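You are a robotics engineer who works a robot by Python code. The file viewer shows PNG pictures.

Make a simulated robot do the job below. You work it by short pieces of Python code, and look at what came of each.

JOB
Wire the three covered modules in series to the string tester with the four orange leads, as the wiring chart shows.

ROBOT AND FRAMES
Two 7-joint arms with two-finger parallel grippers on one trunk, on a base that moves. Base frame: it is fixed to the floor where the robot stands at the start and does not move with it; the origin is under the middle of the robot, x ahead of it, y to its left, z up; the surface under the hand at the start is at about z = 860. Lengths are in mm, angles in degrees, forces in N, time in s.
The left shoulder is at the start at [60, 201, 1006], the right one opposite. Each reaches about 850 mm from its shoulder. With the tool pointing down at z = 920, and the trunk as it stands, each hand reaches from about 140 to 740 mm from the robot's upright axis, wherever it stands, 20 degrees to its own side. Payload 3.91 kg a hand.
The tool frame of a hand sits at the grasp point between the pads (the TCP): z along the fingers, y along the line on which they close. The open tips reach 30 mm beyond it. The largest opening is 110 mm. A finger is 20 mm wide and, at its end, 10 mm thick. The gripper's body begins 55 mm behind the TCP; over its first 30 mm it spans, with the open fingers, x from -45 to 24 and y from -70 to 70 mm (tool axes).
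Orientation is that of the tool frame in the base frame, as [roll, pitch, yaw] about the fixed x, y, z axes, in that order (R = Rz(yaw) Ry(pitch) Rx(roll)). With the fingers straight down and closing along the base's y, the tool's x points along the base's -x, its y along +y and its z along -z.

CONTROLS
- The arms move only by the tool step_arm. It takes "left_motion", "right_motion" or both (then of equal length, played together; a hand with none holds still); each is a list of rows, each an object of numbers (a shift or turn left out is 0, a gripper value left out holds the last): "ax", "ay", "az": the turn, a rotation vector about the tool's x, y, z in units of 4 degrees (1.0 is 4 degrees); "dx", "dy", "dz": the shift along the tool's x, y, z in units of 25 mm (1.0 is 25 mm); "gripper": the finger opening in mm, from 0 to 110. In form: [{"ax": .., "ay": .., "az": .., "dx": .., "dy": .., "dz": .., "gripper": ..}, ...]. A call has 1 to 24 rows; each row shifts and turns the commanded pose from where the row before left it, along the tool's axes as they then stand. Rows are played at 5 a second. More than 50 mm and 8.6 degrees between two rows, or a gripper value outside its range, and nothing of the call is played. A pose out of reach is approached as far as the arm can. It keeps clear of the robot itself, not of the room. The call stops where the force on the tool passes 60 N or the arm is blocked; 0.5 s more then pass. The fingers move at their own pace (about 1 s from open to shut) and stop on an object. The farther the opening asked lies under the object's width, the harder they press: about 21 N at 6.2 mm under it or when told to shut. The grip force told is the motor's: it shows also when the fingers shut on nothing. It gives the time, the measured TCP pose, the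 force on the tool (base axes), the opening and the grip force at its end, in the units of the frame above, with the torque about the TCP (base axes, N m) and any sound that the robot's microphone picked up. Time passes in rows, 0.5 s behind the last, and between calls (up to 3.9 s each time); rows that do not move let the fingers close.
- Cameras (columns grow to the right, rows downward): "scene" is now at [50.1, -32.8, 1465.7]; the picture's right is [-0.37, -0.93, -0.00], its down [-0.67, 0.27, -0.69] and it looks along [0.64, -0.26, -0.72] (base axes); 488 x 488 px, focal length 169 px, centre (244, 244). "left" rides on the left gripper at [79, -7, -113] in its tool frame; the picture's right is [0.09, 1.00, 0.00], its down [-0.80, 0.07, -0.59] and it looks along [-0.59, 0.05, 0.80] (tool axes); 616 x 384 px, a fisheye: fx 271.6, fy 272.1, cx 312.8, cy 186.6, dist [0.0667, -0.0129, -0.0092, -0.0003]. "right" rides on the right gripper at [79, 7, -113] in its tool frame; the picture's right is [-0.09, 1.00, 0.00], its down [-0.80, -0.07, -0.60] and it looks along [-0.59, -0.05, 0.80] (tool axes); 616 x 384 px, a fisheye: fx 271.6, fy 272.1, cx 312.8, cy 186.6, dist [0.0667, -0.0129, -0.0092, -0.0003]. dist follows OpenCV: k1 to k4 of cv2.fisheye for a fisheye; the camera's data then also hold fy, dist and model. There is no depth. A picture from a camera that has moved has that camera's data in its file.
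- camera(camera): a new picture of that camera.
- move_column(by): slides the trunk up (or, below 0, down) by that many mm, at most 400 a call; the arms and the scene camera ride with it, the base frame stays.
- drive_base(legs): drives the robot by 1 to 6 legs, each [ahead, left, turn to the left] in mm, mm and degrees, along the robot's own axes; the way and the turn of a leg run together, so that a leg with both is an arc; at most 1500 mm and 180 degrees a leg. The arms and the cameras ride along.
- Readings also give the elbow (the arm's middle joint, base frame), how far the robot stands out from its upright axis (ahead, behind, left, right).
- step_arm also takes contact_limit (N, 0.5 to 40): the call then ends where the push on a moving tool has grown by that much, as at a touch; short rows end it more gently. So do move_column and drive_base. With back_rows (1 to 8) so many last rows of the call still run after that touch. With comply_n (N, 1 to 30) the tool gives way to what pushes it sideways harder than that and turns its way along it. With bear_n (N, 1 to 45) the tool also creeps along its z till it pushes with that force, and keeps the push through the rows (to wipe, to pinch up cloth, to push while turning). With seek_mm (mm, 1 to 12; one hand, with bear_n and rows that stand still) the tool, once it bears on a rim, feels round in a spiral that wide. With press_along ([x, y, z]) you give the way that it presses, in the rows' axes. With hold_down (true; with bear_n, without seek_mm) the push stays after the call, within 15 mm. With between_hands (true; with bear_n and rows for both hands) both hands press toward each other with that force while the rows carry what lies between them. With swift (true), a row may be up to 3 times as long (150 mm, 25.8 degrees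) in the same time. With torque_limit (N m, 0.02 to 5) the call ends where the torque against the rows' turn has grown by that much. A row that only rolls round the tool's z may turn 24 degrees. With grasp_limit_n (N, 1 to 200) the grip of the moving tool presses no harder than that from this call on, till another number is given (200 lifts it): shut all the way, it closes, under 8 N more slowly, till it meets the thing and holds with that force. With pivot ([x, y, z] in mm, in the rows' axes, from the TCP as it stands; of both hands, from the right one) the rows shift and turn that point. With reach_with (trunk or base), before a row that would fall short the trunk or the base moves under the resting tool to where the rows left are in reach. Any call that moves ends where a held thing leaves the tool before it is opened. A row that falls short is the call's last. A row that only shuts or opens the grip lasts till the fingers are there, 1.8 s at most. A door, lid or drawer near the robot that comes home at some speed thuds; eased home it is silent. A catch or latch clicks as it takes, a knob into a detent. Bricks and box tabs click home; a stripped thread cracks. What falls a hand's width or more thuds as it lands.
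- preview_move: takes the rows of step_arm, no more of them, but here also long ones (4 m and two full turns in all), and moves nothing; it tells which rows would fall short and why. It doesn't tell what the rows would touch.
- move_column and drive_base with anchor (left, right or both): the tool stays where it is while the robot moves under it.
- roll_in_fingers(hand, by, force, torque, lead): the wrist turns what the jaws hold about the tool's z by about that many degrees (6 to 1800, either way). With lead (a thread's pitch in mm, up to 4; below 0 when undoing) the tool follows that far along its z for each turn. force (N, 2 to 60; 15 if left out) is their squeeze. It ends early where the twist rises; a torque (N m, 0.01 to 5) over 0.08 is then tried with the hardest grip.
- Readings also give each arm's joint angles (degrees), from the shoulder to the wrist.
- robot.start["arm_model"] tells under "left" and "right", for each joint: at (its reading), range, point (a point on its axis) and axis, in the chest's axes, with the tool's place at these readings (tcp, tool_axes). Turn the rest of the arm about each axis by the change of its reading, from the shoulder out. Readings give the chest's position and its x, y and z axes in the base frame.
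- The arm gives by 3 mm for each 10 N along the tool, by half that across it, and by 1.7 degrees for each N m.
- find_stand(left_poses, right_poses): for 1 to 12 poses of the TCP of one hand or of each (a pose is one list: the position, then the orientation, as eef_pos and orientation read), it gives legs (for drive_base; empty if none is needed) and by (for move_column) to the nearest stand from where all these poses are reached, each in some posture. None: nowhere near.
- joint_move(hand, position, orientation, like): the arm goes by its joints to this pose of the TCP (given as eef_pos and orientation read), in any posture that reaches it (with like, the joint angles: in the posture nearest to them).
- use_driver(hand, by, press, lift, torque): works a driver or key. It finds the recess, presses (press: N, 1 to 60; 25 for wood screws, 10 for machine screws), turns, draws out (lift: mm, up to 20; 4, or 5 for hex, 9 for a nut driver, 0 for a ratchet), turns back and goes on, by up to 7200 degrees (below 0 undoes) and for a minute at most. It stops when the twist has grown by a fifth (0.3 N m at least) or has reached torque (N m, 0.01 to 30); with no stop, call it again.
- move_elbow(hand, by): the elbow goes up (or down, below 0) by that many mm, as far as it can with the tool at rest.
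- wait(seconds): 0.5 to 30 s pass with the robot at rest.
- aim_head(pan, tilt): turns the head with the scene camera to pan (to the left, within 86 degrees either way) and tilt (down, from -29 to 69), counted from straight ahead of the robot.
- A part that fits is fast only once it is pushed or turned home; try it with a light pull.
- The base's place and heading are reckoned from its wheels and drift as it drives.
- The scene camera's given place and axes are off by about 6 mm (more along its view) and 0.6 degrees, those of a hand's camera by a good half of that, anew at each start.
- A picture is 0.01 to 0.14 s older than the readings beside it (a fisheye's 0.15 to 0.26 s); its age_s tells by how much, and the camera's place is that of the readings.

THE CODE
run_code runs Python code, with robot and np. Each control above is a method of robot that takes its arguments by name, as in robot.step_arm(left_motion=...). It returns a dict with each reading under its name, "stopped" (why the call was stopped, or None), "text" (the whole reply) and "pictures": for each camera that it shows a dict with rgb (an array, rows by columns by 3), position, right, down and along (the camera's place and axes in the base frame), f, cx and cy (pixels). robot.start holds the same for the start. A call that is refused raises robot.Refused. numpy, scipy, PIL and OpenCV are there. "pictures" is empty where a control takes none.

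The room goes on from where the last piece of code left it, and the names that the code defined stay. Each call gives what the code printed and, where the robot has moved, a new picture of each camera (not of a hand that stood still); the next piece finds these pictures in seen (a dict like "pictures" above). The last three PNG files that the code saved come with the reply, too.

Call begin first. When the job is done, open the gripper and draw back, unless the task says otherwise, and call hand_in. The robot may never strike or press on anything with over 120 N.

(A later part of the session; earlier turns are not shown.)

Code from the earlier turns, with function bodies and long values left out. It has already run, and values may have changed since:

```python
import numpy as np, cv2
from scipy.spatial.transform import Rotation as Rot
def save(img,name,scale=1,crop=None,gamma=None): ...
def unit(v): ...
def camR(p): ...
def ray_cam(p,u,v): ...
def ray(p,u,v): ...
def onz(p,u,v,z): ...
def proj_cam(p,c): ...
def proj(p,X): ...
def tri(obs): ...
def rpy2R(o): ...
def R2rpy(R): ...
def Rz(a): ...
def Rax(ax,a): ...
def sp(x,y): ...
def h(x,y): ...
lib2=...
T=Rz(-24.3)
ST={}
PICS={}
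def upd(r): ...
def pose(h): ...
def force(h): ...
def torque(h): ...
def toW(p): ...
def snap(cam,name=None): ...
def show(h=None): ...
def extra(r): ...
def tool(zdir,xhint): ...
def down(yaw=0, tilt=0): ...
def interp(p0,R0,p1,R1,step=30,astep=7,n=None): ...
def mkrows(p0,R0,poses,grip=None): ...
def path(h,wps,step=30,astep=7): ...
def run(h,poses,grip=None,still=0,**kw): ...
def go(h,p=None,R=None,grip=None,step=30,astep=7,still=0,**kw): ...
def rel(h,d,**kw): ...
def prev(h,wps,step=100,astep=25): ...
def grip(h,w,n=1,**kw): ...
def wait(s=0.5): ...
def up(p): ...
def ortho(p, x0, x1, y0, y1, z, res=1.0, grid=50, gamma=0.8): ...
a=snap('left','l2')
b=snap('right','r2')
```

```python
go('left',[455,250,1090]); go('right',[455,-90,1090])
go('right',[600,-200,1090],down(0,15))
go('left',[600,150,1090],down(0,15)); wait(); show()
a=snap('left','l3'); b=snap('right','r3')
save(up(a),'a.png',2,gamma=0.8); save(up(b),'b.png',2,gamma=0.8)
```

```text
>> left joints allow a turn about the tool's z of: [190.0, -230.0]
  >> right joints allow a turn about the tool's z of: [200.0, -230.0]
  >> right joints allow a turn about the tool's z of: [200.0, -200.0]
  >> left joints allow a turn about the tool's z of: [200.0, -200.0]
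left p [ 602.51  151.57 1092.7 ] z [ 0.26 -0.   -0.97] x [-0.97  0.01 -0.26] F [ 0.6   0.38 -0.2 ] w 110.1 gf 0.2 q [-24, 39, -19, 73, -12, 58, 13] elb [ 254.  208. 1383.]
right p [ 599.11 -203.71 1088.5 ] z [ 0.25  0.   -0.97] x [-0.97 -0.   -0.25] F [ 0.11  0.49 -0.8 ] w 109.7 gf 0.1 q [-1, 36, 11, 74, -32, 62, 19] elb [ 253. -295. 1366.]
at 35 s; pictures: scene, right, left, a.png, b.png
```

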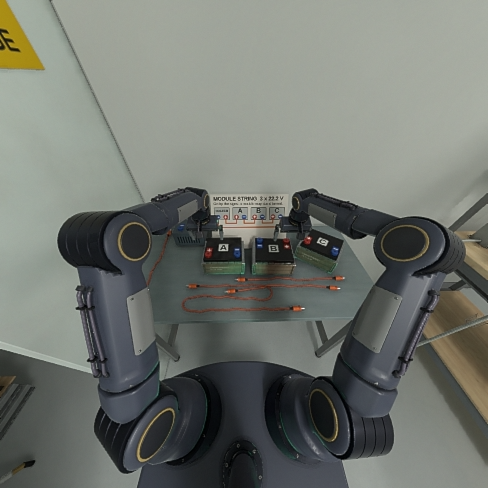

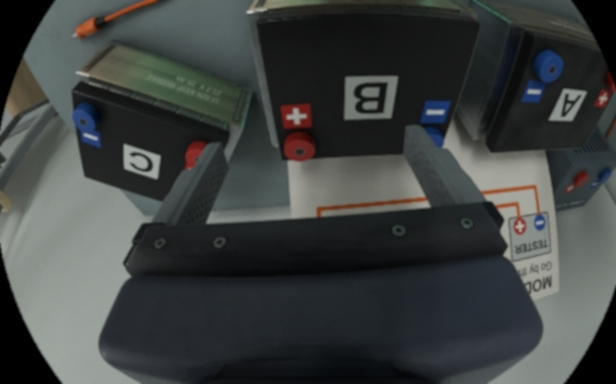

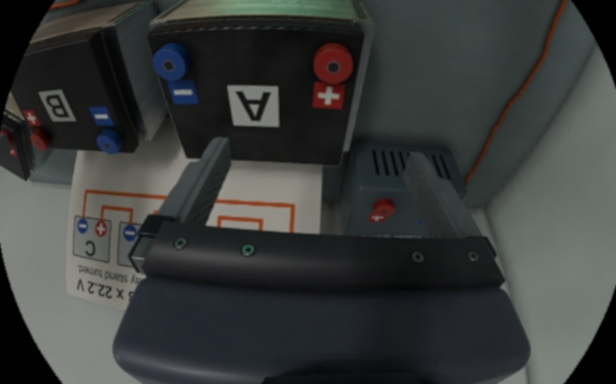

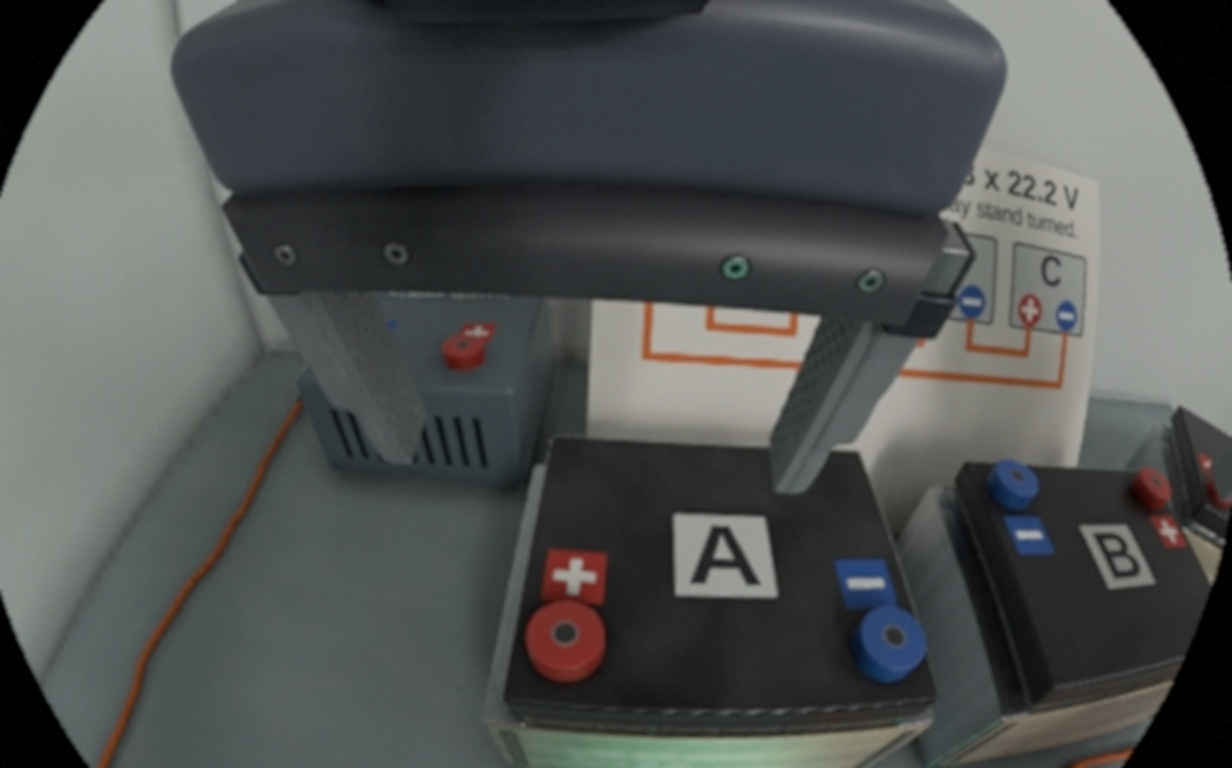

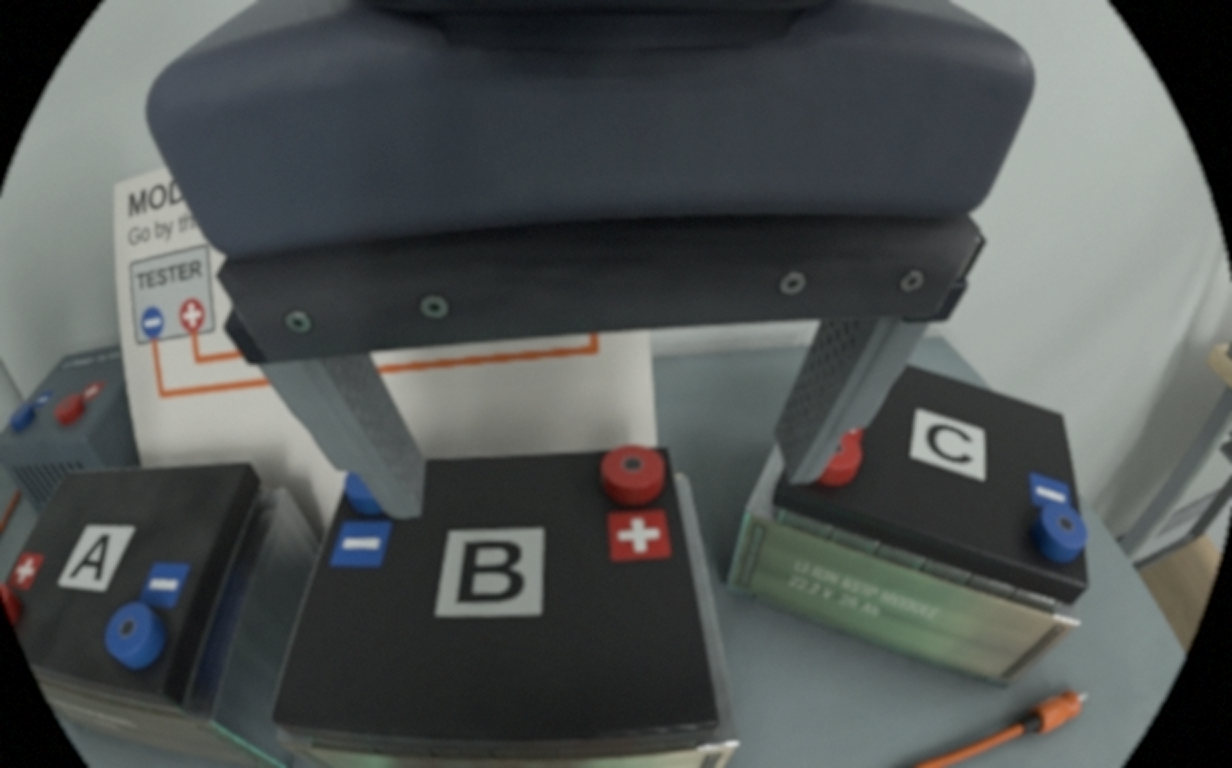

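```python
def u2(x,y): return (615-((x+.5)/2-.5),383-((y+.5)/2-.5))
l3,r3=PICS['l3'],PICS['r3']
print('A-',tri([(l3,*u2(895,637)),(r3,*u2(127,627))]))
print('T+',tri([(l3,*u2(463,344)),(r3,*u2(66,403))]))
print('B+',tri([(l3,*u2(1155,479)),(r3,*u2(633,465))]))
for n,p,uv in [('A+',l3,(565,633)),('A-',l3,(895,637)),('B-',l3,(1017,475)),('B+',r3,(633,465)),('C-',r3,(1066,526)),('C+',r3,(840,455))]:
    print(n,onz(p,*u2(*uv),975))
prev('left',[([740,330,1100],down(10,25))])
prev('right',[([600,-400,1090],down(-20,10))])
```

```text
A- (array([590.72,  27.23, 982.76]), [array([-0.2, -6.9]), array([-0.3,  5.9])])
T+ (array([793.68, 261.57, 971.87]), [array([ 0.1, -3.6]), array([0.3, 2.8])])
B+ (array([ 685.58, -222.08,  980.7 ]), [array([ 0.1, -4.9]), array([0.7, 6.6])])
A+ [598.4 163.1 975. ]
A- [601.02  21.23 975.  ]
B- [703.05 -97.62 975.  ]
B+ [ 681.74 -222.34  975.  ]
C- [ 601.64 -446.9   975.  ]
C+ [ 674.49 -333.36  975.  ]
3 rows: every row is in reach
2 rows: every row is in reach
at 35 s; pictures: scene
```

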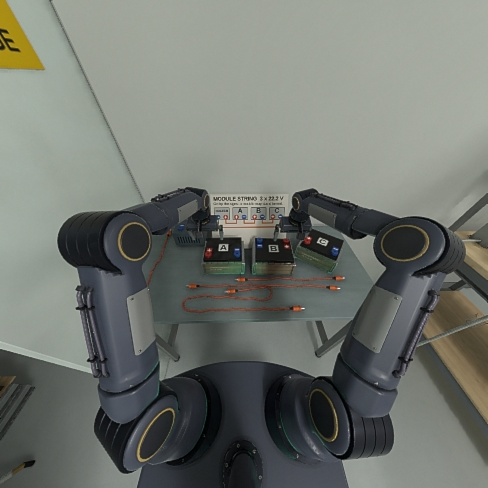

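```python
go('left',[740,320,1100],down(10,25))
go('right',[620,-400,1080],down(-20,10)); wait(); show()
a=snap('left','l4'); b=snap('right','r4')
save(up(a),'a.png',2,gamma=0.8); save(up(b),'b.png',2,gamma=0.8)
for p in (a,b):
    R=p['R']; print(R.T@(p['position']-p['tcp']), (R.T@camR(p)).T.round(4).tolist())
```

```text
>> left joints allow a turn about the tool's z of: [180.0, -180.0]
  >> right joints allow a turn about the tool's z of: [170.0, -190.0]
left p [ 738.93  315.75 1099.9 ] z [ 0.41  0.07 -0.91] x [-0.89 -0.16 -0.42] F [-0.88  0.48  0.5 ] w 110.1 gf 0.0 q [-2, 56, -18, 31, -6, 66, 2] elb [ 344.  257. 1286.]
right p [ 619.56 -396.03 1081.7 ] z [ 0.17 -0.06 -0.98] x [-0.92  0.34 -0.18] F [-0.11  0.5  -0.2 ] w 109.7 gf 0.0 q [14, 41, 5, 54, -25, 72, 12] elb [ 276. -343. 1326.]
[  78.25   -6.1  -112.49] [[0.0878, 0.9961, -0.0018], [-0.8015, 0.0696, -0.5939], [-0.5915, 0.0535, 0.8046]]
[  79.53    6.52 -112.25] [[-0.0873, 0.9962, 0.0003], [-0.8006, -0.0699, -0.5951], [-0.5928, -0.0522, 0.8036]]
at 39 s; pictures: scene, right, left, a.png, b.png
```

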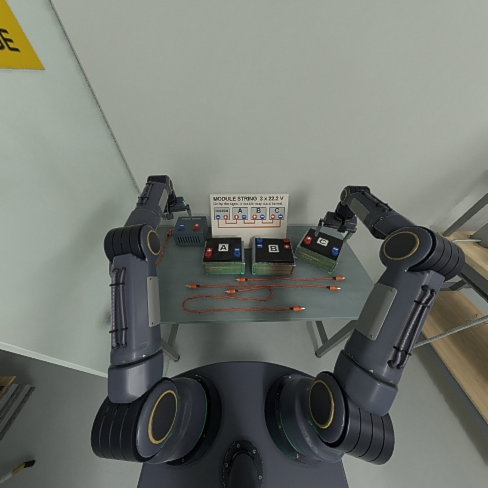

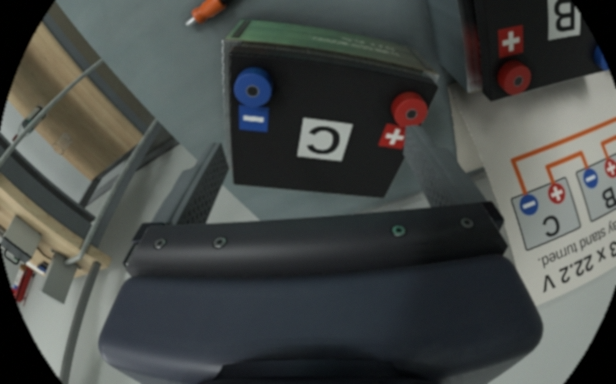

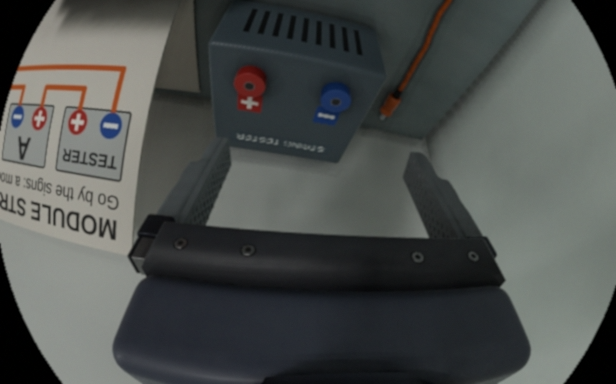

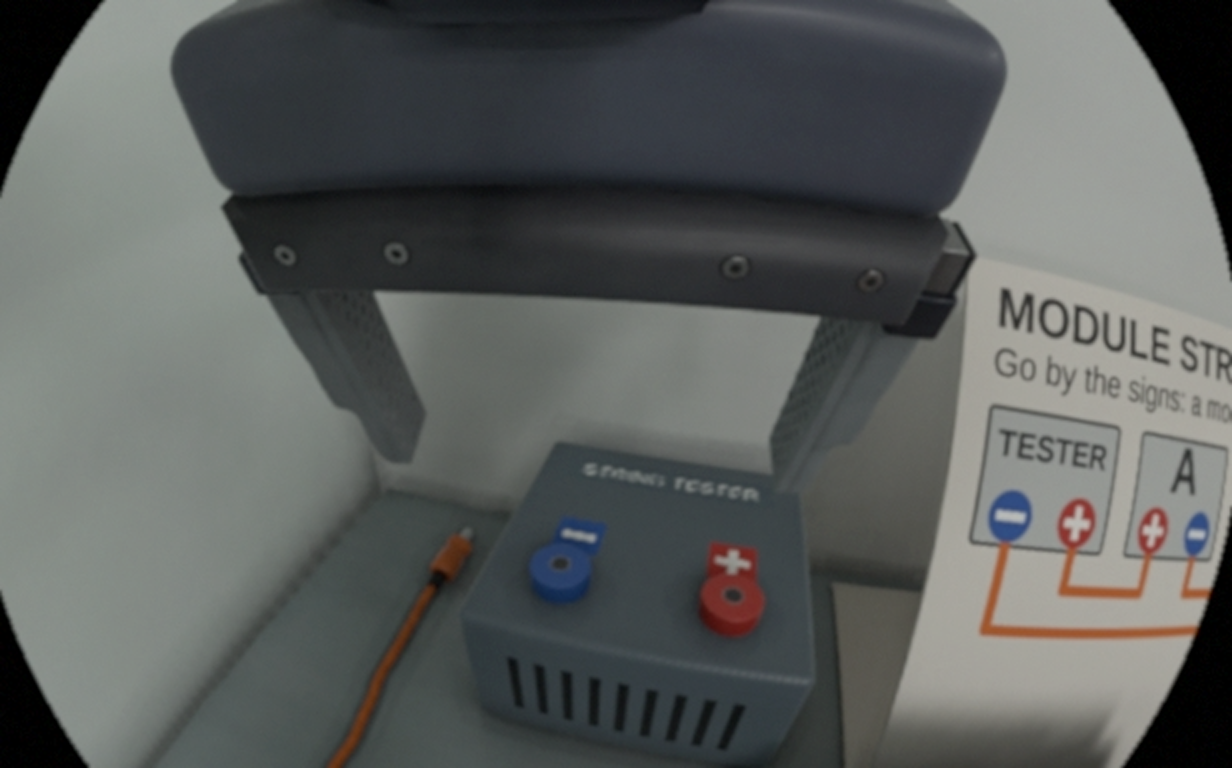

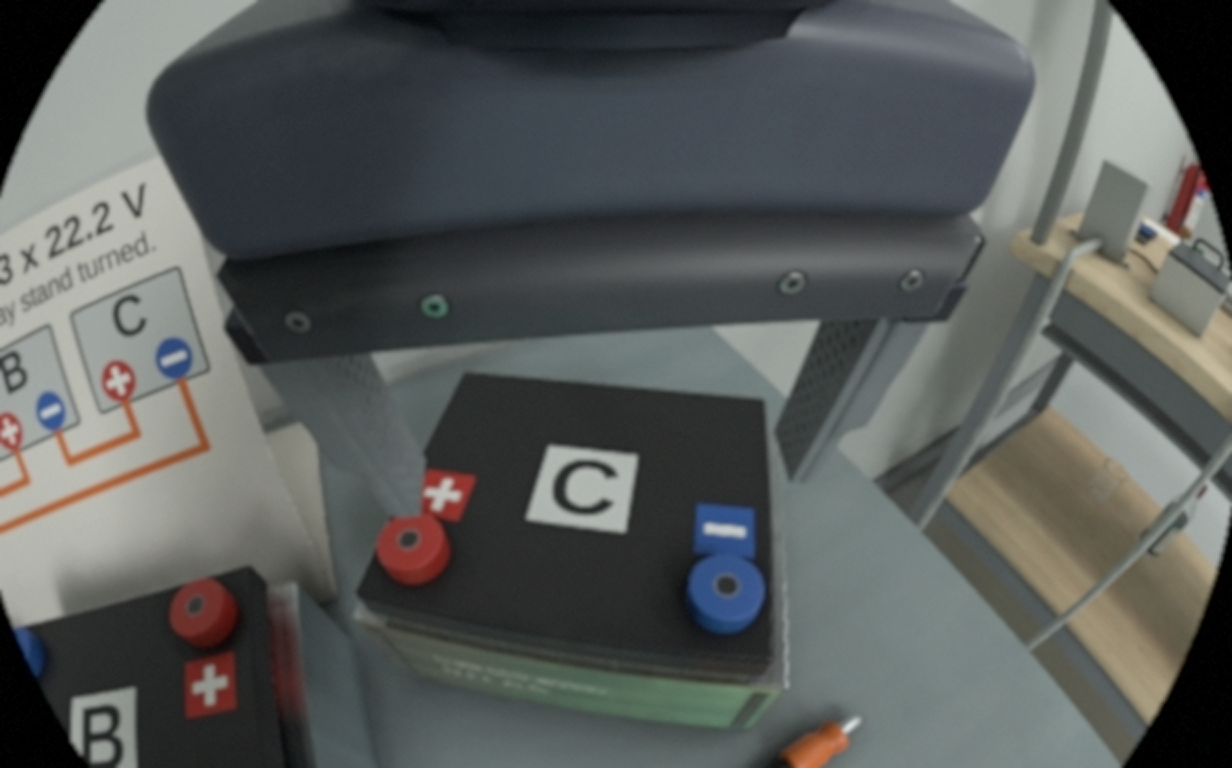

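```python
import io,contextlib
def quiet(f,*a,**k):
    with contextlib.redirect_stdout(io.StringIO()): return f(*a,**k)
_extra=extra
def extra(r):
    out=[]
    for l in r['text'].split('\n'):
        k=l.split(':')[0]
        if k.startswith(('left_','right_')) or 'joints allow' in k or k in('t','trunk travel left (down, up)','robot x, y, heading','stands out','chest position','chest axes','head pan, tilt'): continue
        if l.strip(): out.append(l)
    if out: print('  >>',' | '.join(out))
views=[([740,340,1060],down(-15,20)),([690,260,1060],down(25,20)),([600,100,1060],down(0,-5)),([600,90,1060],down(-45,10)),([620,60,1060],down(-90,10)),([550,80,1070],down(-10,35)),([600,130,1060],down(45,10))]
for i,(p,R) in enumerate(views):
    r=go('left',p,R); 
    if r['stopped']: break
    wait(); snap('left','lc%d'%i); show('left')
go('left',[450,300,1080],down(0,0))
ims=[up(PICS['lc%d'%i]) for i in range(7)]+[up(PICS['l4'])]
save(np.vstack([np.hstack(ims[i:i+2]) for i in (0,2,4,6)]),'a.png',gamma=0.8)
```

```text
left p [ 742.77  341.52 1059.5 ] z [ 0.34 -0.09 -0.94] x [-0.91  0.24 -0.35] F [0.37 0.39 0.3 ] w 110.1 gf 0.1 q [8, 67, -9, 12, -2, 79, -29] elb [ 373.  286. 1217.]
left p [ 686.85  260.75 1061.8 ] z [ 0.31  0.15 -0.94] x [-0.85 -0.4  -0.34] F [-0.21  0.46 -0.7 ] w 110.1 gf 0.1 q [-13, 51, -26, 54, -9, 58, 26] elb [ 318.  216. 1325.]
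left p [ 598.24   98.07 1058.8 ] z [-0.09  0.   -1.  ] x [-1.    0.    0.09] F [-0.08  0.18 -0.1 ] w 110.1 gf 0.1 q [-22, 55, -17, 52, -5, 84, 13] elb [ 317.  171. 1323.]
left p [ 602.46   91.42 1060.6 ] z [ 0.12 -0.12 -0.98] x [-0.69  0.7  -0.18] F [-0.19 -0.31  0.8 ] w 110.1 gf 0.1 q [-18, 46, -6, 67, -11, 64, -28] elb [ 293.  211. 1354.]
left p [ 619.27   62.69 1057.9 ] z [-0.   -0.17 -0.99] x [-0.    0.99 -0.17] F [-0.01 -0.22 -0.6 ] w 110.1 gf 0.0 q [-13, 54, 5, 51, -14, 78, -70] elb [ 329.  212. 1314.]
left p [ 549.55   77.85 1070.7 ] z [ 0.56 -0.1  -0.82] x [-0.81  0.14 -0.57] F [-0.93  0.13  0.4 ] w 110.1 gf 0.1 q [-45, 32, -32, 103, -17, 21, 19] elb [ 190.  178. 1419.]
left p [ 600.85  129.97 1057.9 ] z [ 0.12  0.13 -0.98] x [-0.7  -0.7  -0.18] F [ 0.66  0.73 -0.6 ] w 110.1 gf 0.1 q [-36, 52, -41, 67, 3, 66, 52] elb [ 275.  123. 1355.]
at 59 s; pictures: scene, left, a.png
```

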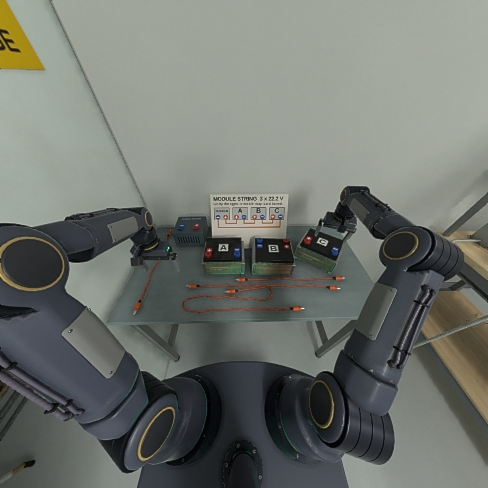

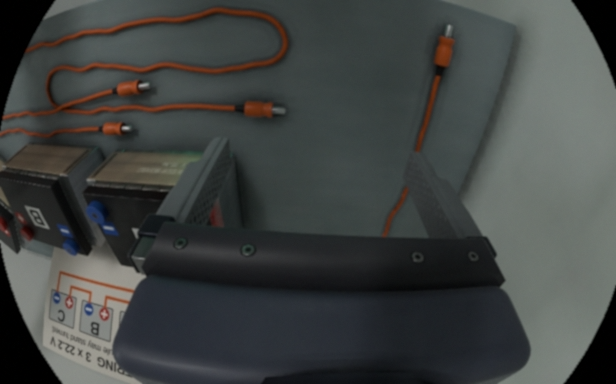

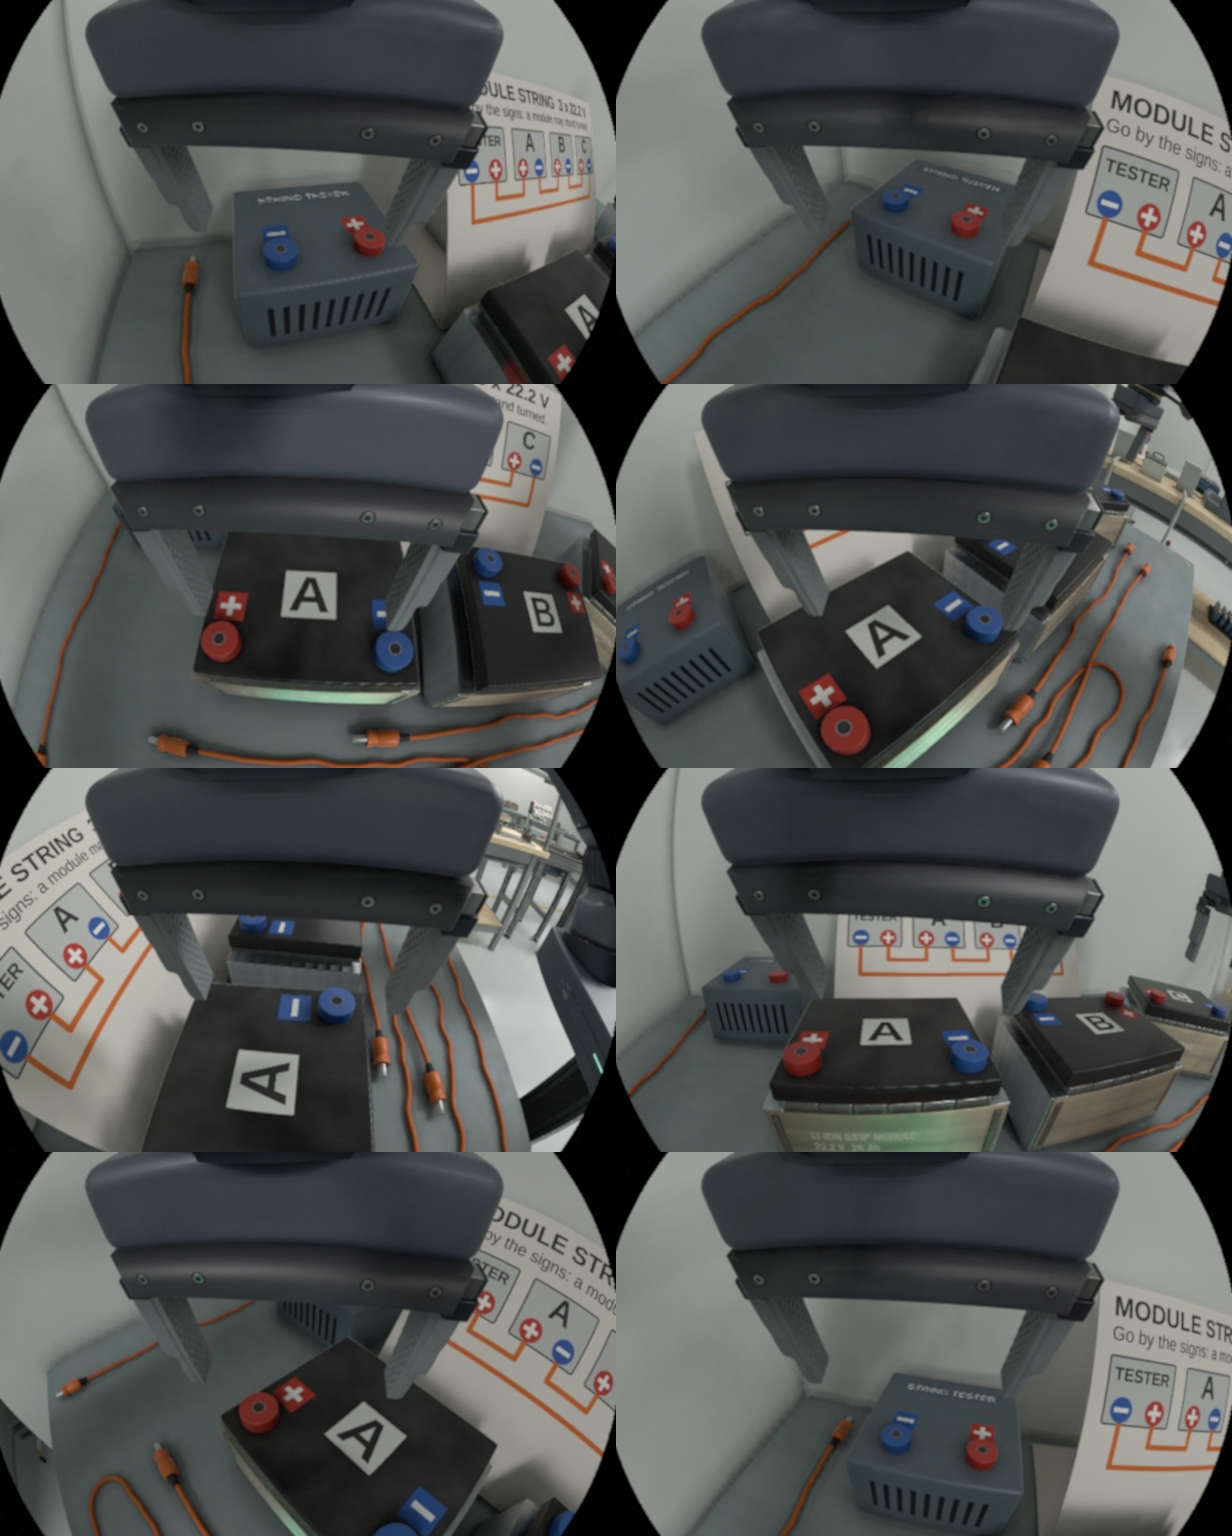

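```python
views=[([640,-380,1060],down(-50,10)),([640,-370,1060],down(20,0)),([660,-280,1060],down(0,10)),([670,-200,1060],down(45,10)),([640,-130,1060],down(90,10)),([640,-150,1060],down(0,5)),([580,-60,1070],down(10,35))]
for i,(p,R) in enumerate(views):
    r=go('right',p,R); 
    if r['stopped']: break
    wait(); snap('right','rc%d'%i); show('right')
go('right',[450,-300,1080],down(0,0))
ims=[up(PICS['rc%d'%i]) for i in range(7)]+[up(PICS['r4'])]
save(np.vstack([np.hstack(ims[i:i+2]) for i in (0,2,4,6)]),'b.png',gamma=0.8)
```

```text
right p [ 637.88 -383.15 1060.3 ] z [ 0.11 -0.14 -0.98] x [-0.63  0.76 -0.18] F [ 0.15 -0.81 -0.1 ] w 109.7 gf 0.1 q [8, 48, -3, 47, -25, 75, 44] elb [ 306. -312. 1307.]
right p [ 640.94 -369.26 1060.2 ] z [-0.  0. -1.] x [-0.94 -0.34 -0.  ] F [-1.08 -0.05 -0.3 ] w 109.7 gf 0.1 q [13, 55, 11, 33, -29, 90, -28] elb [ 329. -332. 1268.]
right p [ 660.45 -281.23 1062.4 ] z [ 0.17  0.01 -0.99] x [-0.99 -0.01 -0.17] F [ 0.09  0.04 -0.2 ] w 109.7 gf 0.0 q [5, 49, 8, 49, -27, 73, 3] elb [ 315. -298. 1306.]
right p [ 671.82 -198.53 1059.5 ] z [ 0.13  0.12 -0.99] x [-0.7  -0.69 -0.17] F [ 0.87  0.5  -0.4 ] w 109.7 gf 0.0 q [3, 55, 17, 43, -29, 78, -34] elb [ 339. -281. 1284.]
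right p [ 638.74 -131.83 1055.5 ] z [ 0.    0.18 -0.98] x [ 0.   -0.98 -0.18] F [-0.08 -0.8   0.4 ] w 109.7 gf 0.1 q [2, 57, 27, 47, -32, 83, -71] elb [ 340. -272. 1275.]
right p [ 638.99 -148.17 1062.3 ] z [ 0.09 -0.   -1.  ] x [-1.   -0.   -0.09] F [ 0.18 -1.13  0.  ] w 109.7 gf 0.1 q [-8, 52, 8, 52, -27, 77, 17] elb [ 322. -238. 1312.]
right p [ 578.2  -61.4 1072.4] z [ 0.56  0.1  -0.82] x [-0.81 -0.14 -0.57] F [-0.33  0.73  0.1 ] w 109.7 gf 0.0 q [-22, 34, -1, 95, -47, 30, 42] elb [ 235. -232. 1395.]
at 80 s; pictures: scene, right, b.png
```

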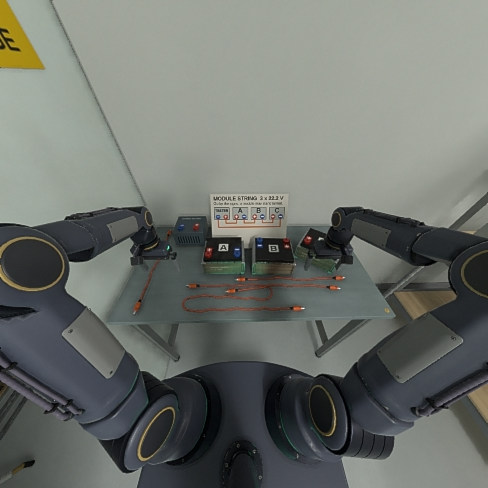

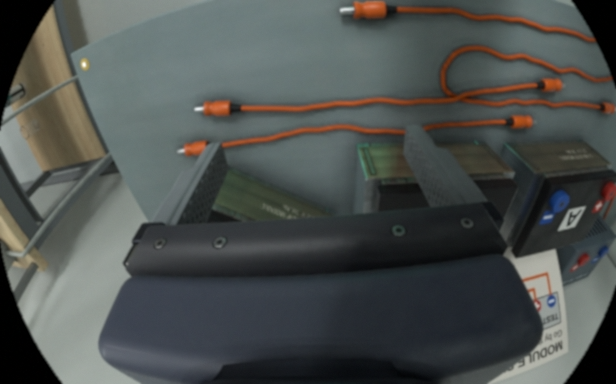

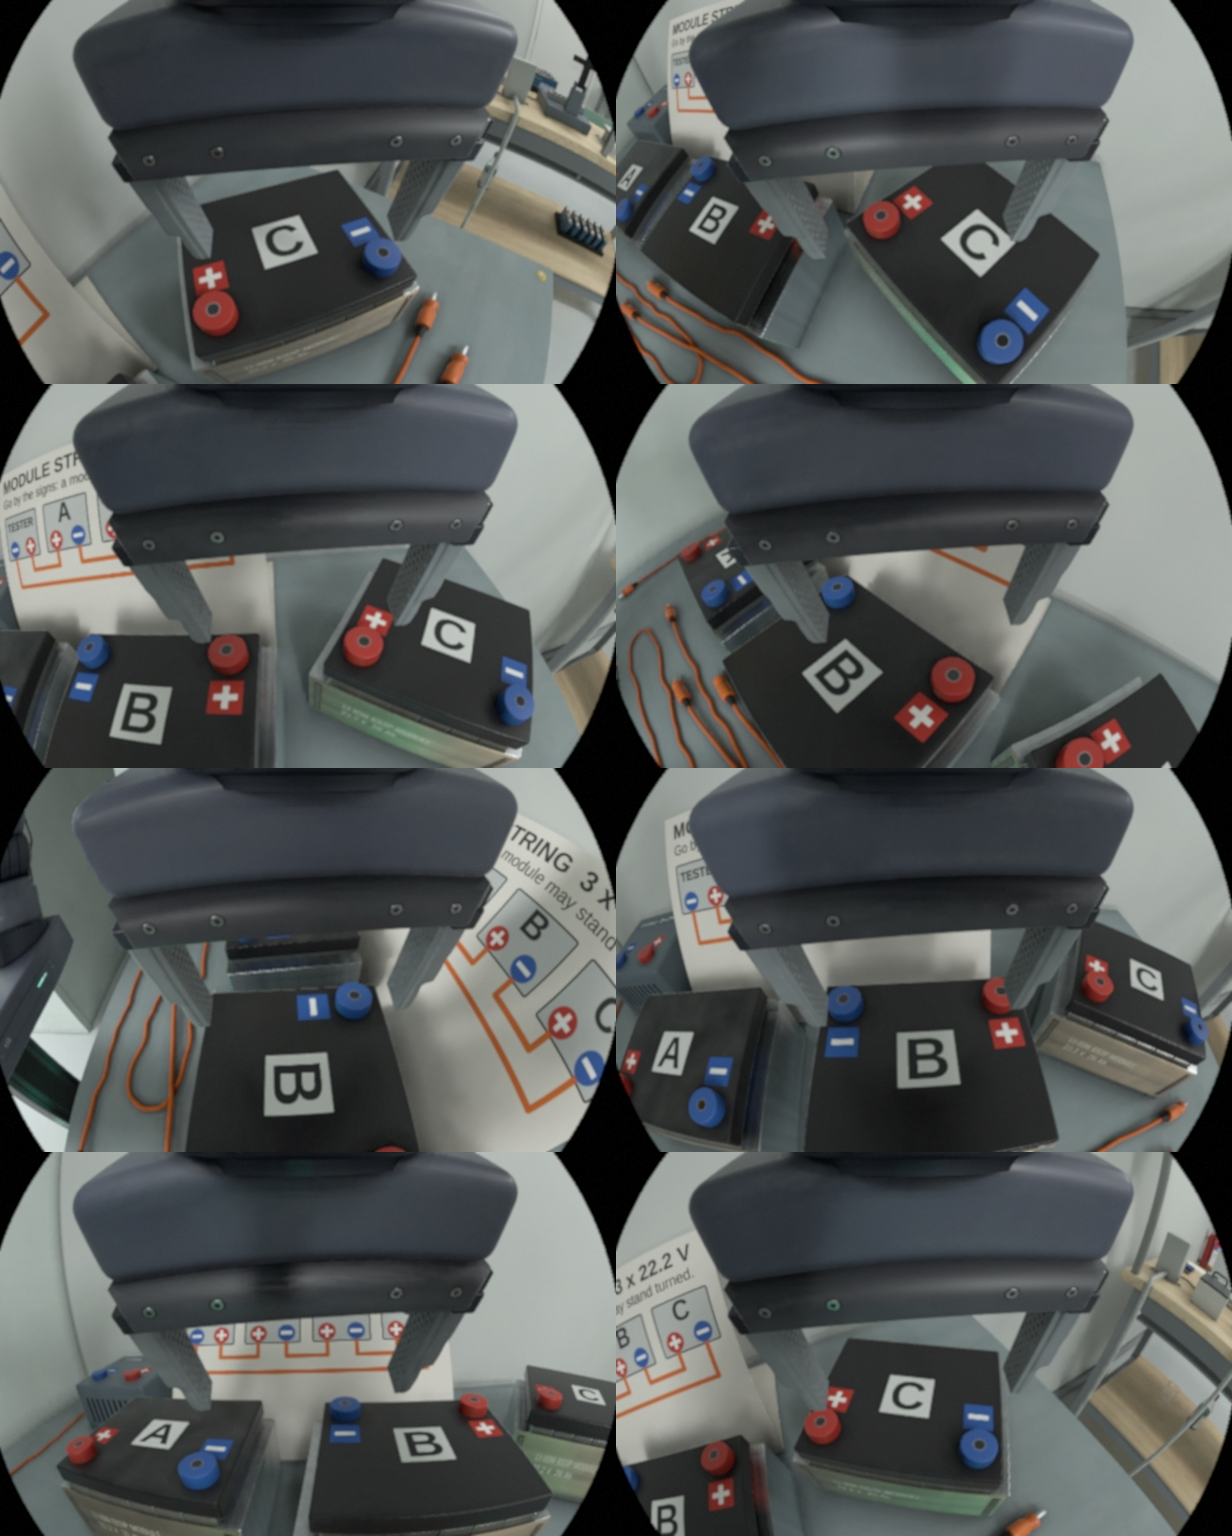

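```python
from scipy import ndimage as ndi
from scipy.optimize import least_squares
SOCK={'T+':[793,263,972],'T-':[797,355,972],'A+':[594,162,978],'A-':[594,24,978],'B-':[690,-88,978],'B+':[685,-222,978],'C+':[672,-330,978],'C-':[601,-445,978]}
SOCK={k:np.array(v,float) for k,v in SOCK.items()}
def patch(p,c,half=30,res=0.25):
    xs=c[0]+half-np.arange(0,2*half,res); ys=c[1]+half-np.arange(0,2*half,res)
    X,Y=np.meshgrid(xs,ys,indexing='ij')
    uv=proj(p,np.stack([X,Y,np.full_like(X,c[2])],-1)).astype(np.float32)
    return cv2.remap(p['rgb'],uv[...,0],uv[...,1],cv2.INTER_CUBIC),xs,ys
def det(p,name,c=None,search=14):
    c=SOCK[name] if c is None else c
    uv=proj(p,c)
    if not(12<uv[0]<604 and 8<uv[1]<235): return None
    if np.linalg.norm(c-p['position'])>330: return None
    im,xs,ys=patch(p,c); f=im.astype(np.float32)
    s=(f[...,0]-(f[...,1]+f[...,2])/2) if name[1]=='+' else (f[...,2]-(f[...,0]+f[...,1])/2)
    g=np.arange(-52,53)*0.25; rr=np.hypot(*np.meshgrid(g,g))
    t=(1/(1+np.exp(-(rr-5.5)/0.8))).astype(np.float32); m=(rr<=12).astype(np.float32)
    t=(t-(t*m).sum()/m.sum())*m
    num=cv2.filter2D(s,-1,t); mean=cv2.filter2D(s,-1,m/m.sum()); var=cv2.filter2D(s*s,-1,m/m.sum())-mean**2
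    ncc=num/np.sqrt(np.maximum(var,4)*m.sum()*(t*t).sum())
    X,Y=np.meshgrid(xs,ys,indexing='ij')
    ncc[(np.hypot(X-c[0],Y-c[1])>search)|(mean<15)]=-1
    i,j=np.unravel_index(np.argmax(ncc),ncc.shape)
    Xw=np.array([xs[i],ys[j],c[2]])
    cv2.drawMarker(im,(int(j),int(i)),(0,255,0),cv2.MARKER_CROSS,10,1)
    return proj(p,Xw),float(ncc[i,j]),im,Xw
OBS=[];tiles=[]
for n in ['l3','l4']+['lc%d'%i for i in range(7)]+['r3','r4']+['rc%d'%i for i in range(7)]:
    for k in SOCK:
        d=det(PICS[n],k)
        if d is None: continue
        ok=d[1]>0.72
        t=cv2.resize(d[2],(120,120)); cv2.putText(t,'%s %s %.2f'%(n,k,d[1]),(1,10),0,0.35,(255,255,0) if ok else (255,0,255),1); tiles.append(t)
        if ok: OBS.append((n,k,d[0]))
while len(tiles)%10: tiles.append(np.zeros((120,120,3),np.uint8))
save(np.vstack([np.hstack(tiles[i:i+10]) for i in range(0,len(tiles),10)]),'a.png')
print(len(OBS))
```

```text
40
at 80 s; pictures: a.png
```

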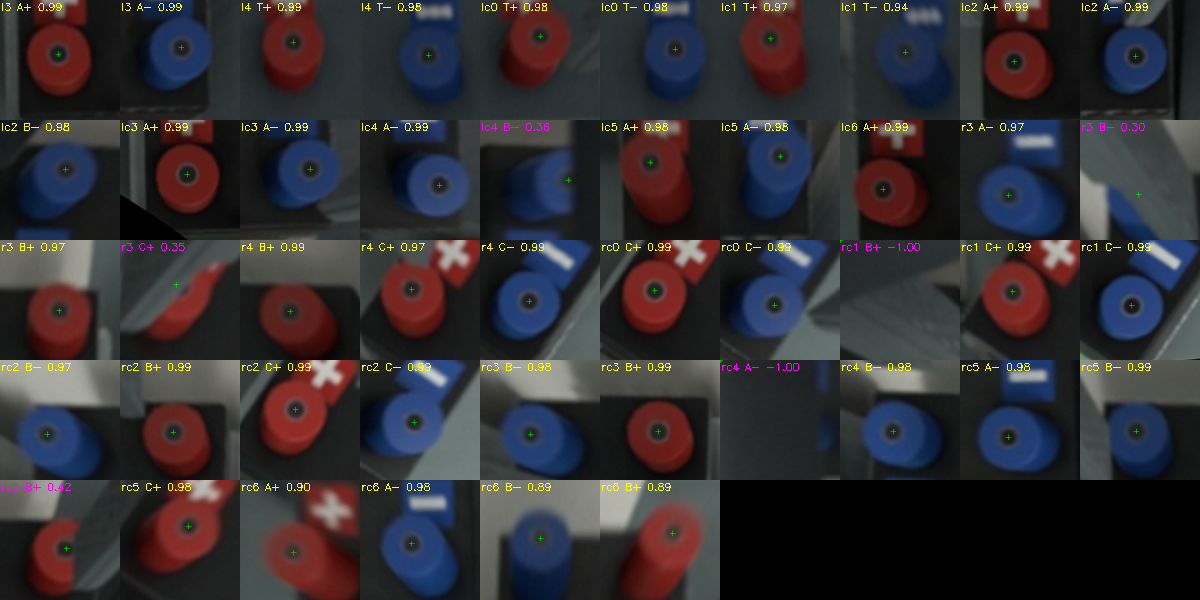

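```python
for n,p in PICS.items():
    if 'tcp' in p: print(n,p['R'].T@(p['position']-p['tcp']),end='; ')
print()
MNT={}
for hh,pre in(('left','l'),('right','r')):
    ps=[p for n,p in PICS.items() if p['cam']==hh]
    MNT[hh]=(np.mean([p['R'].T@(p['position']-p['tcp']) for p in ps],0),Rot.from_matrix([p['R'].T@camR(p) for p in ps]).mean().as_matrix())
    print(MNT[hh][0])
def corr(p,x,mode='cam'):
    q=dict(p)
    if mode=='cam': o=p['position']; C=Rot.from_matrix(camR(p)).as_matrix()
    else: o=p['tcp']+p['R']@MNT[p['cam']][0]; C=p['R']@MNT[p['cam']][1]
    o=o+C@x[:3]; C=C@Rot.from_rotvec(np.radians(x[3:6])).as_matrix()
    q['position']=o; q['right'],q['down'],q['along']=C.T
    return q
keys=list(SOCK)
def fit(mode):
    def res(x):
        out=[]
        for n,k,uv in OBS:
            p=PICS[n]; xc=x[:6] if p['cam']=='left' else x[6:12]
            i=keys.index(k); out+=list(proj(corr(p,xc,mode),x[12+3*i:15+3*i])-uv)
        out+=list(x[:3]/6)+list(x[3:6]/1.0)+list(x[6:9]/6)+list(x[9:12]/1.0)
        return np.array(out)
    x0=np.concatenate([np.zeros(12)]+[SOCK[k] for k in keys])
    s=least_squares(res,x0,loss='soft_l1')
    e=res(s.x)[:-12].reshape(-1,2)
    print(mode,'rms',np.sqrt((e**2).mean()),'L',s.x[:6],'R',s.x[6:12])
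    for i,k in enumerate(keys): print(k,s.x[12+3*i:15+3*i])
    print([(n,k,tuple(np.round(ee,1).tolist())) for (n,k,_),ee in zip(OBS,e) if np.hypot(*ee)>1.5])
    return s.x
xa=fit('cam'); xb=fit('tcp')
```

```text
l1 [  78.56   -7.63 -114.14]; r1 [  78.18    7.25 -113.  ]; l2 [  77.96   -8.4  -113.87]; r2 [  80.34    8.14 -113.5 ]; l3 [  78.36   -9.19 -112.23]; r3 [  80.56    6.77 -111.7 ]; l4 [  78.25   -6.1  -112.49]; r4 [  79.53    6.52 -112.25]; lc0 [  78.58   -7.03 -114.05]; lc1 [  77.72   -7.35 -112.57]; lc2 [  78.4    -7.07 -112.9 ]; lc3 [  78.34   -6.71 -110.86]; lc4 [  78.52   -8.   -112.07]; lc5 [  79.77   -6.1  -111.88]; lc6 [  78.15   -5.75 -113.58]; rc0 [  79.06    5.66 -114.28]; rc1 [  79.89    7.29 -113.5 ]; rc2 [  79.66    9.42 -111.13]; rc3 [  79.97    8.82 -112.88]; rc4 [  77.88    8.79 -114.13]; rc5 [  79.83    6.65 -114.4 ]; rc6 [  79.96    7.48 -113.43]; 
[  78.42   -7.21 -112.78]
[  79.53    7.53 -113.11]
cam rms 0.6887041970259697 L [-4.46 -4.   -2.66  0.15  0.08  0.35] R [ 0.35  2.43  0.45  0.07 -0.29  0.42]
T+ [797.05 261.4  971.61]
T- [794.83 344.77 971.92]
A+ [587.18 158.67 984.83]
A- [588.64  25.16 984.61]
B- [682.76 -88.22 985.17]
B+ [ 677.56 -221.54  985.2 ]
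C+ [ 675.07 -328.07  985.06]
C- [ 599.   -438.52  984.33]
[('l3', 'A-', (-0.0, -2.2)), ('rc2', 'C+', (-2.0, 0.4)), ('rc2', 'C-', (-1.6, 0.2))]
tcp rms 0.43722136257401656 L [-4.45 -1.21 -5.78  0.23  0.12  0.3 ] R [ 1.19  3.31 -0.77 -0.4  -0.56  0.28]
T+ [797.21 260.8  973.72]
T- [794.67 344.75 974.08]
A+ [588.15 159.28 986.48]
A- [589.63  24.11 987.14]
B- [684.57 -88.64 987.21]
B+ [ 679.43 -222.2   987.88]
C+ [ 675.9  -328.24  988.51]
C- [ 599.6  -436.73  990.53]
[]
at 80 s; pictures: none, as the robot has not moved
```

```python
CAL={'left':xa[:6],'right':xa[6:12]}
CALT={'left':xb[:6],'right':xb[6:12]}
SOCKC={k:xa[12+3*i:15+3*i].copy() for i,k in enumerate(keys)}
SOCKT={k:xb[12+3*i:15+3*i].copy() for i,k in enumerate(keys)}
SOCK={k:v.copy() for k,v in SOCKC.items()}
prev('right',[([430,-130,1100],down(90,60))])
go('left',[430,60,1080],down(0,0),grip=30)
go('right',[430,-130,1100],down(90,60)); wait(); show()
b=snap('right','rh'); save(up(b),'a.png',3,crop=(160,120,480,384),gamma=0.7)
a=snap('left','lh'); save(a['rgb'],'b.png',4,crop=(220,100,420,260),gamma=0.7)
```

```text
5 rows: every row is in reach
left p [ 426.01   60.35 1081.2 ] z [ 0.01 -0.   -1.  ] x [-1.    0.01 -0.01] F [ 0.02 -0.54  0.2 ] w 30.2 gf 0.1 q [-49, 30, -28, 98, -5, 63, 25] elb [ 172.  181. 1426.]
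right p [ 431.68 -127.67 1100.2 ] z [ 0.01  0.86 -0.51] x [ 0.   -0.51 -0.86] F [-0.05 -0.13  0.2 ] w 109.7 gf 0.1 q [33, 24, 30, 105, 32, 61, -113] elb [ 177. -378. 1372.]
at 86 s; pictures: scene, right, left, a.png, b.png
```

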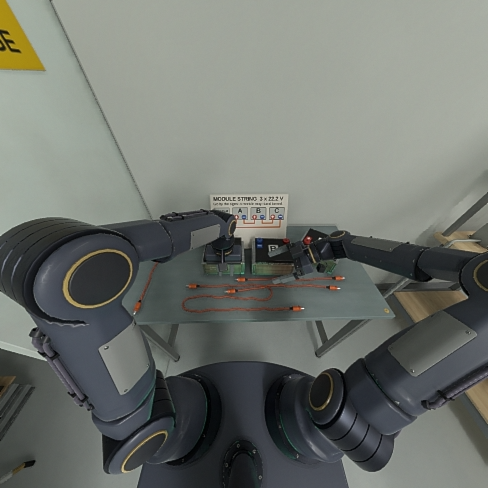

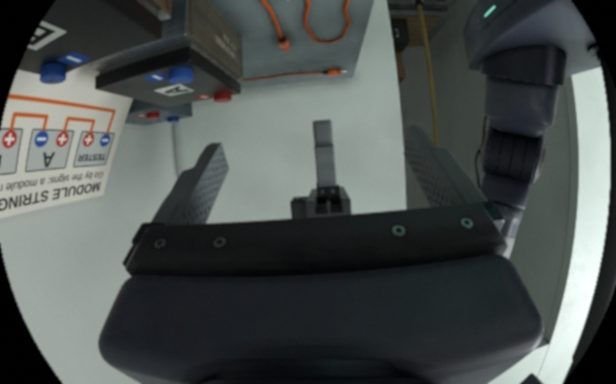

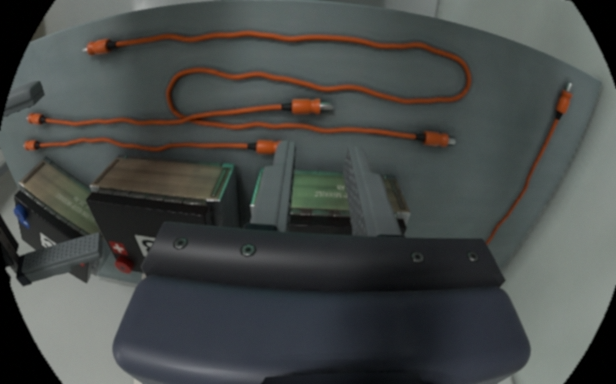

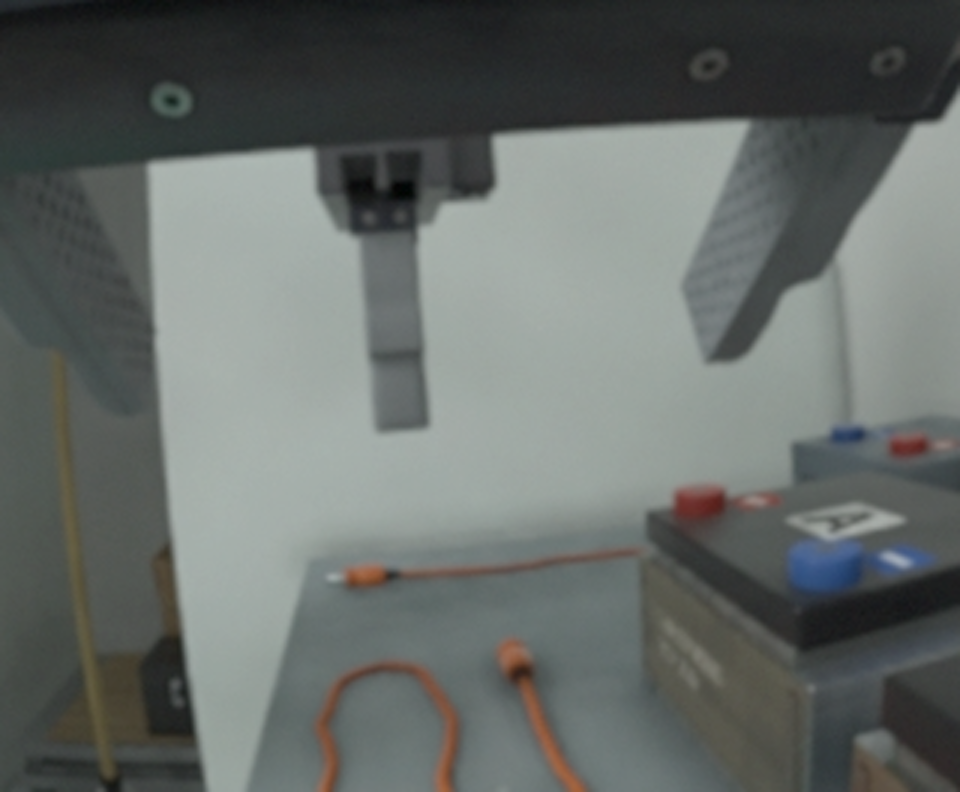

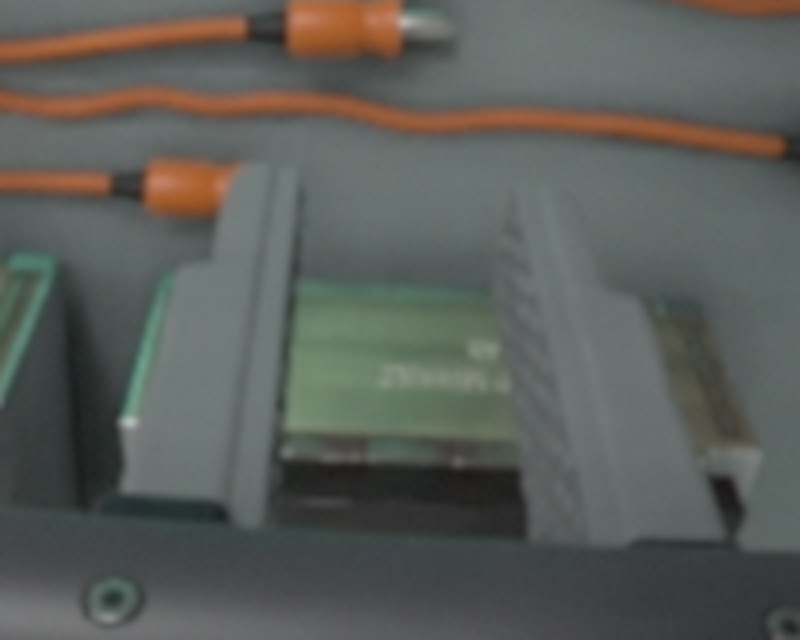

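```python
r=go('right',[430,-150,1180],down(90,85)); wait(); show()
b=snap('right','rh2')
def plane_view(p,o,ex,ey,x0,x1,y0,y1,res=0.4,grid=20,gamma=0.7):
    xs=np.arange(x0,x1,res); ys=np.arange(y0,y1,res)
    X,Y=np.meshgrid(xs,ys)
    Pw=o+X[...,None]*ex+Y[...,None]*ey
    uv=proj(p,Pw).astype(np.float32)
    im=cv2.remap(p['rgb'],uv[...,0],uv[...,1],cv2.INTER_CUBIC); im=(255*(im/255.)**gamma).astype(np.uint8)
    if grid:
        ov=im.copy()
        for x in np.arange(np.ceil(x0/grid)*grid,x1,grid):
            c=int(round((x-x0)/res)); cv2.line(ov,(c,0),(c,im.shape[0]),(255,255,0),1)
            for q in(im,ov): cv2.putText(q,str(int(x)),(c+2,12),0,0.4,(255,255,0),1)
        for y in np.arange(np.ceil(y0/grid)*grid,y1,grid):
            c=int(round((y-y0)/res)); cv2.line(ov,(0,c),(im.shape[1],c),(255,255,0),1)
            for q in(im,ov): cv2.putText(q,str(int(y)),(2,c-2),0,0.4,(255,255,0),1)
        im=cv2.addWeighted(im,0.75,ov,0.25,0)
    return im
def C(p,mode='cam'):
    return corr(p,(CAL if mode=='cam' else CALT)[p['cam']],mode)
pl,Rl=pose('left')
save(plane_view(C(b),pl-Rl[:,1]*20,Rl[:,0],Rl[:,2],-120,160,-240,60),'a.png')
```

```text
left p [ 425.96   60.22 1081.2 ] z [ 0.01 -0.   -1.  ] x [-1.    0.01 -0.01] F [0.  0.  1.1] w 30.2 gf 0.1 q [-49, 30, -28, 98, -5, 63, 25] elb [ 172.  181. 1426.]
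right p [ 431.36 -150.53 1178.2 ] z [-0.01  1.   -0.08] x [-0.   -0.08 -1.  ] F [ 0.3  -0.41 -1.  ] w 109.7 gf 0.0 q [44, 27, 36, 102, 50, 78, -120] elb [ 165. -404. 1352.]
at 89 s; pictures: scene, right, a.png
```

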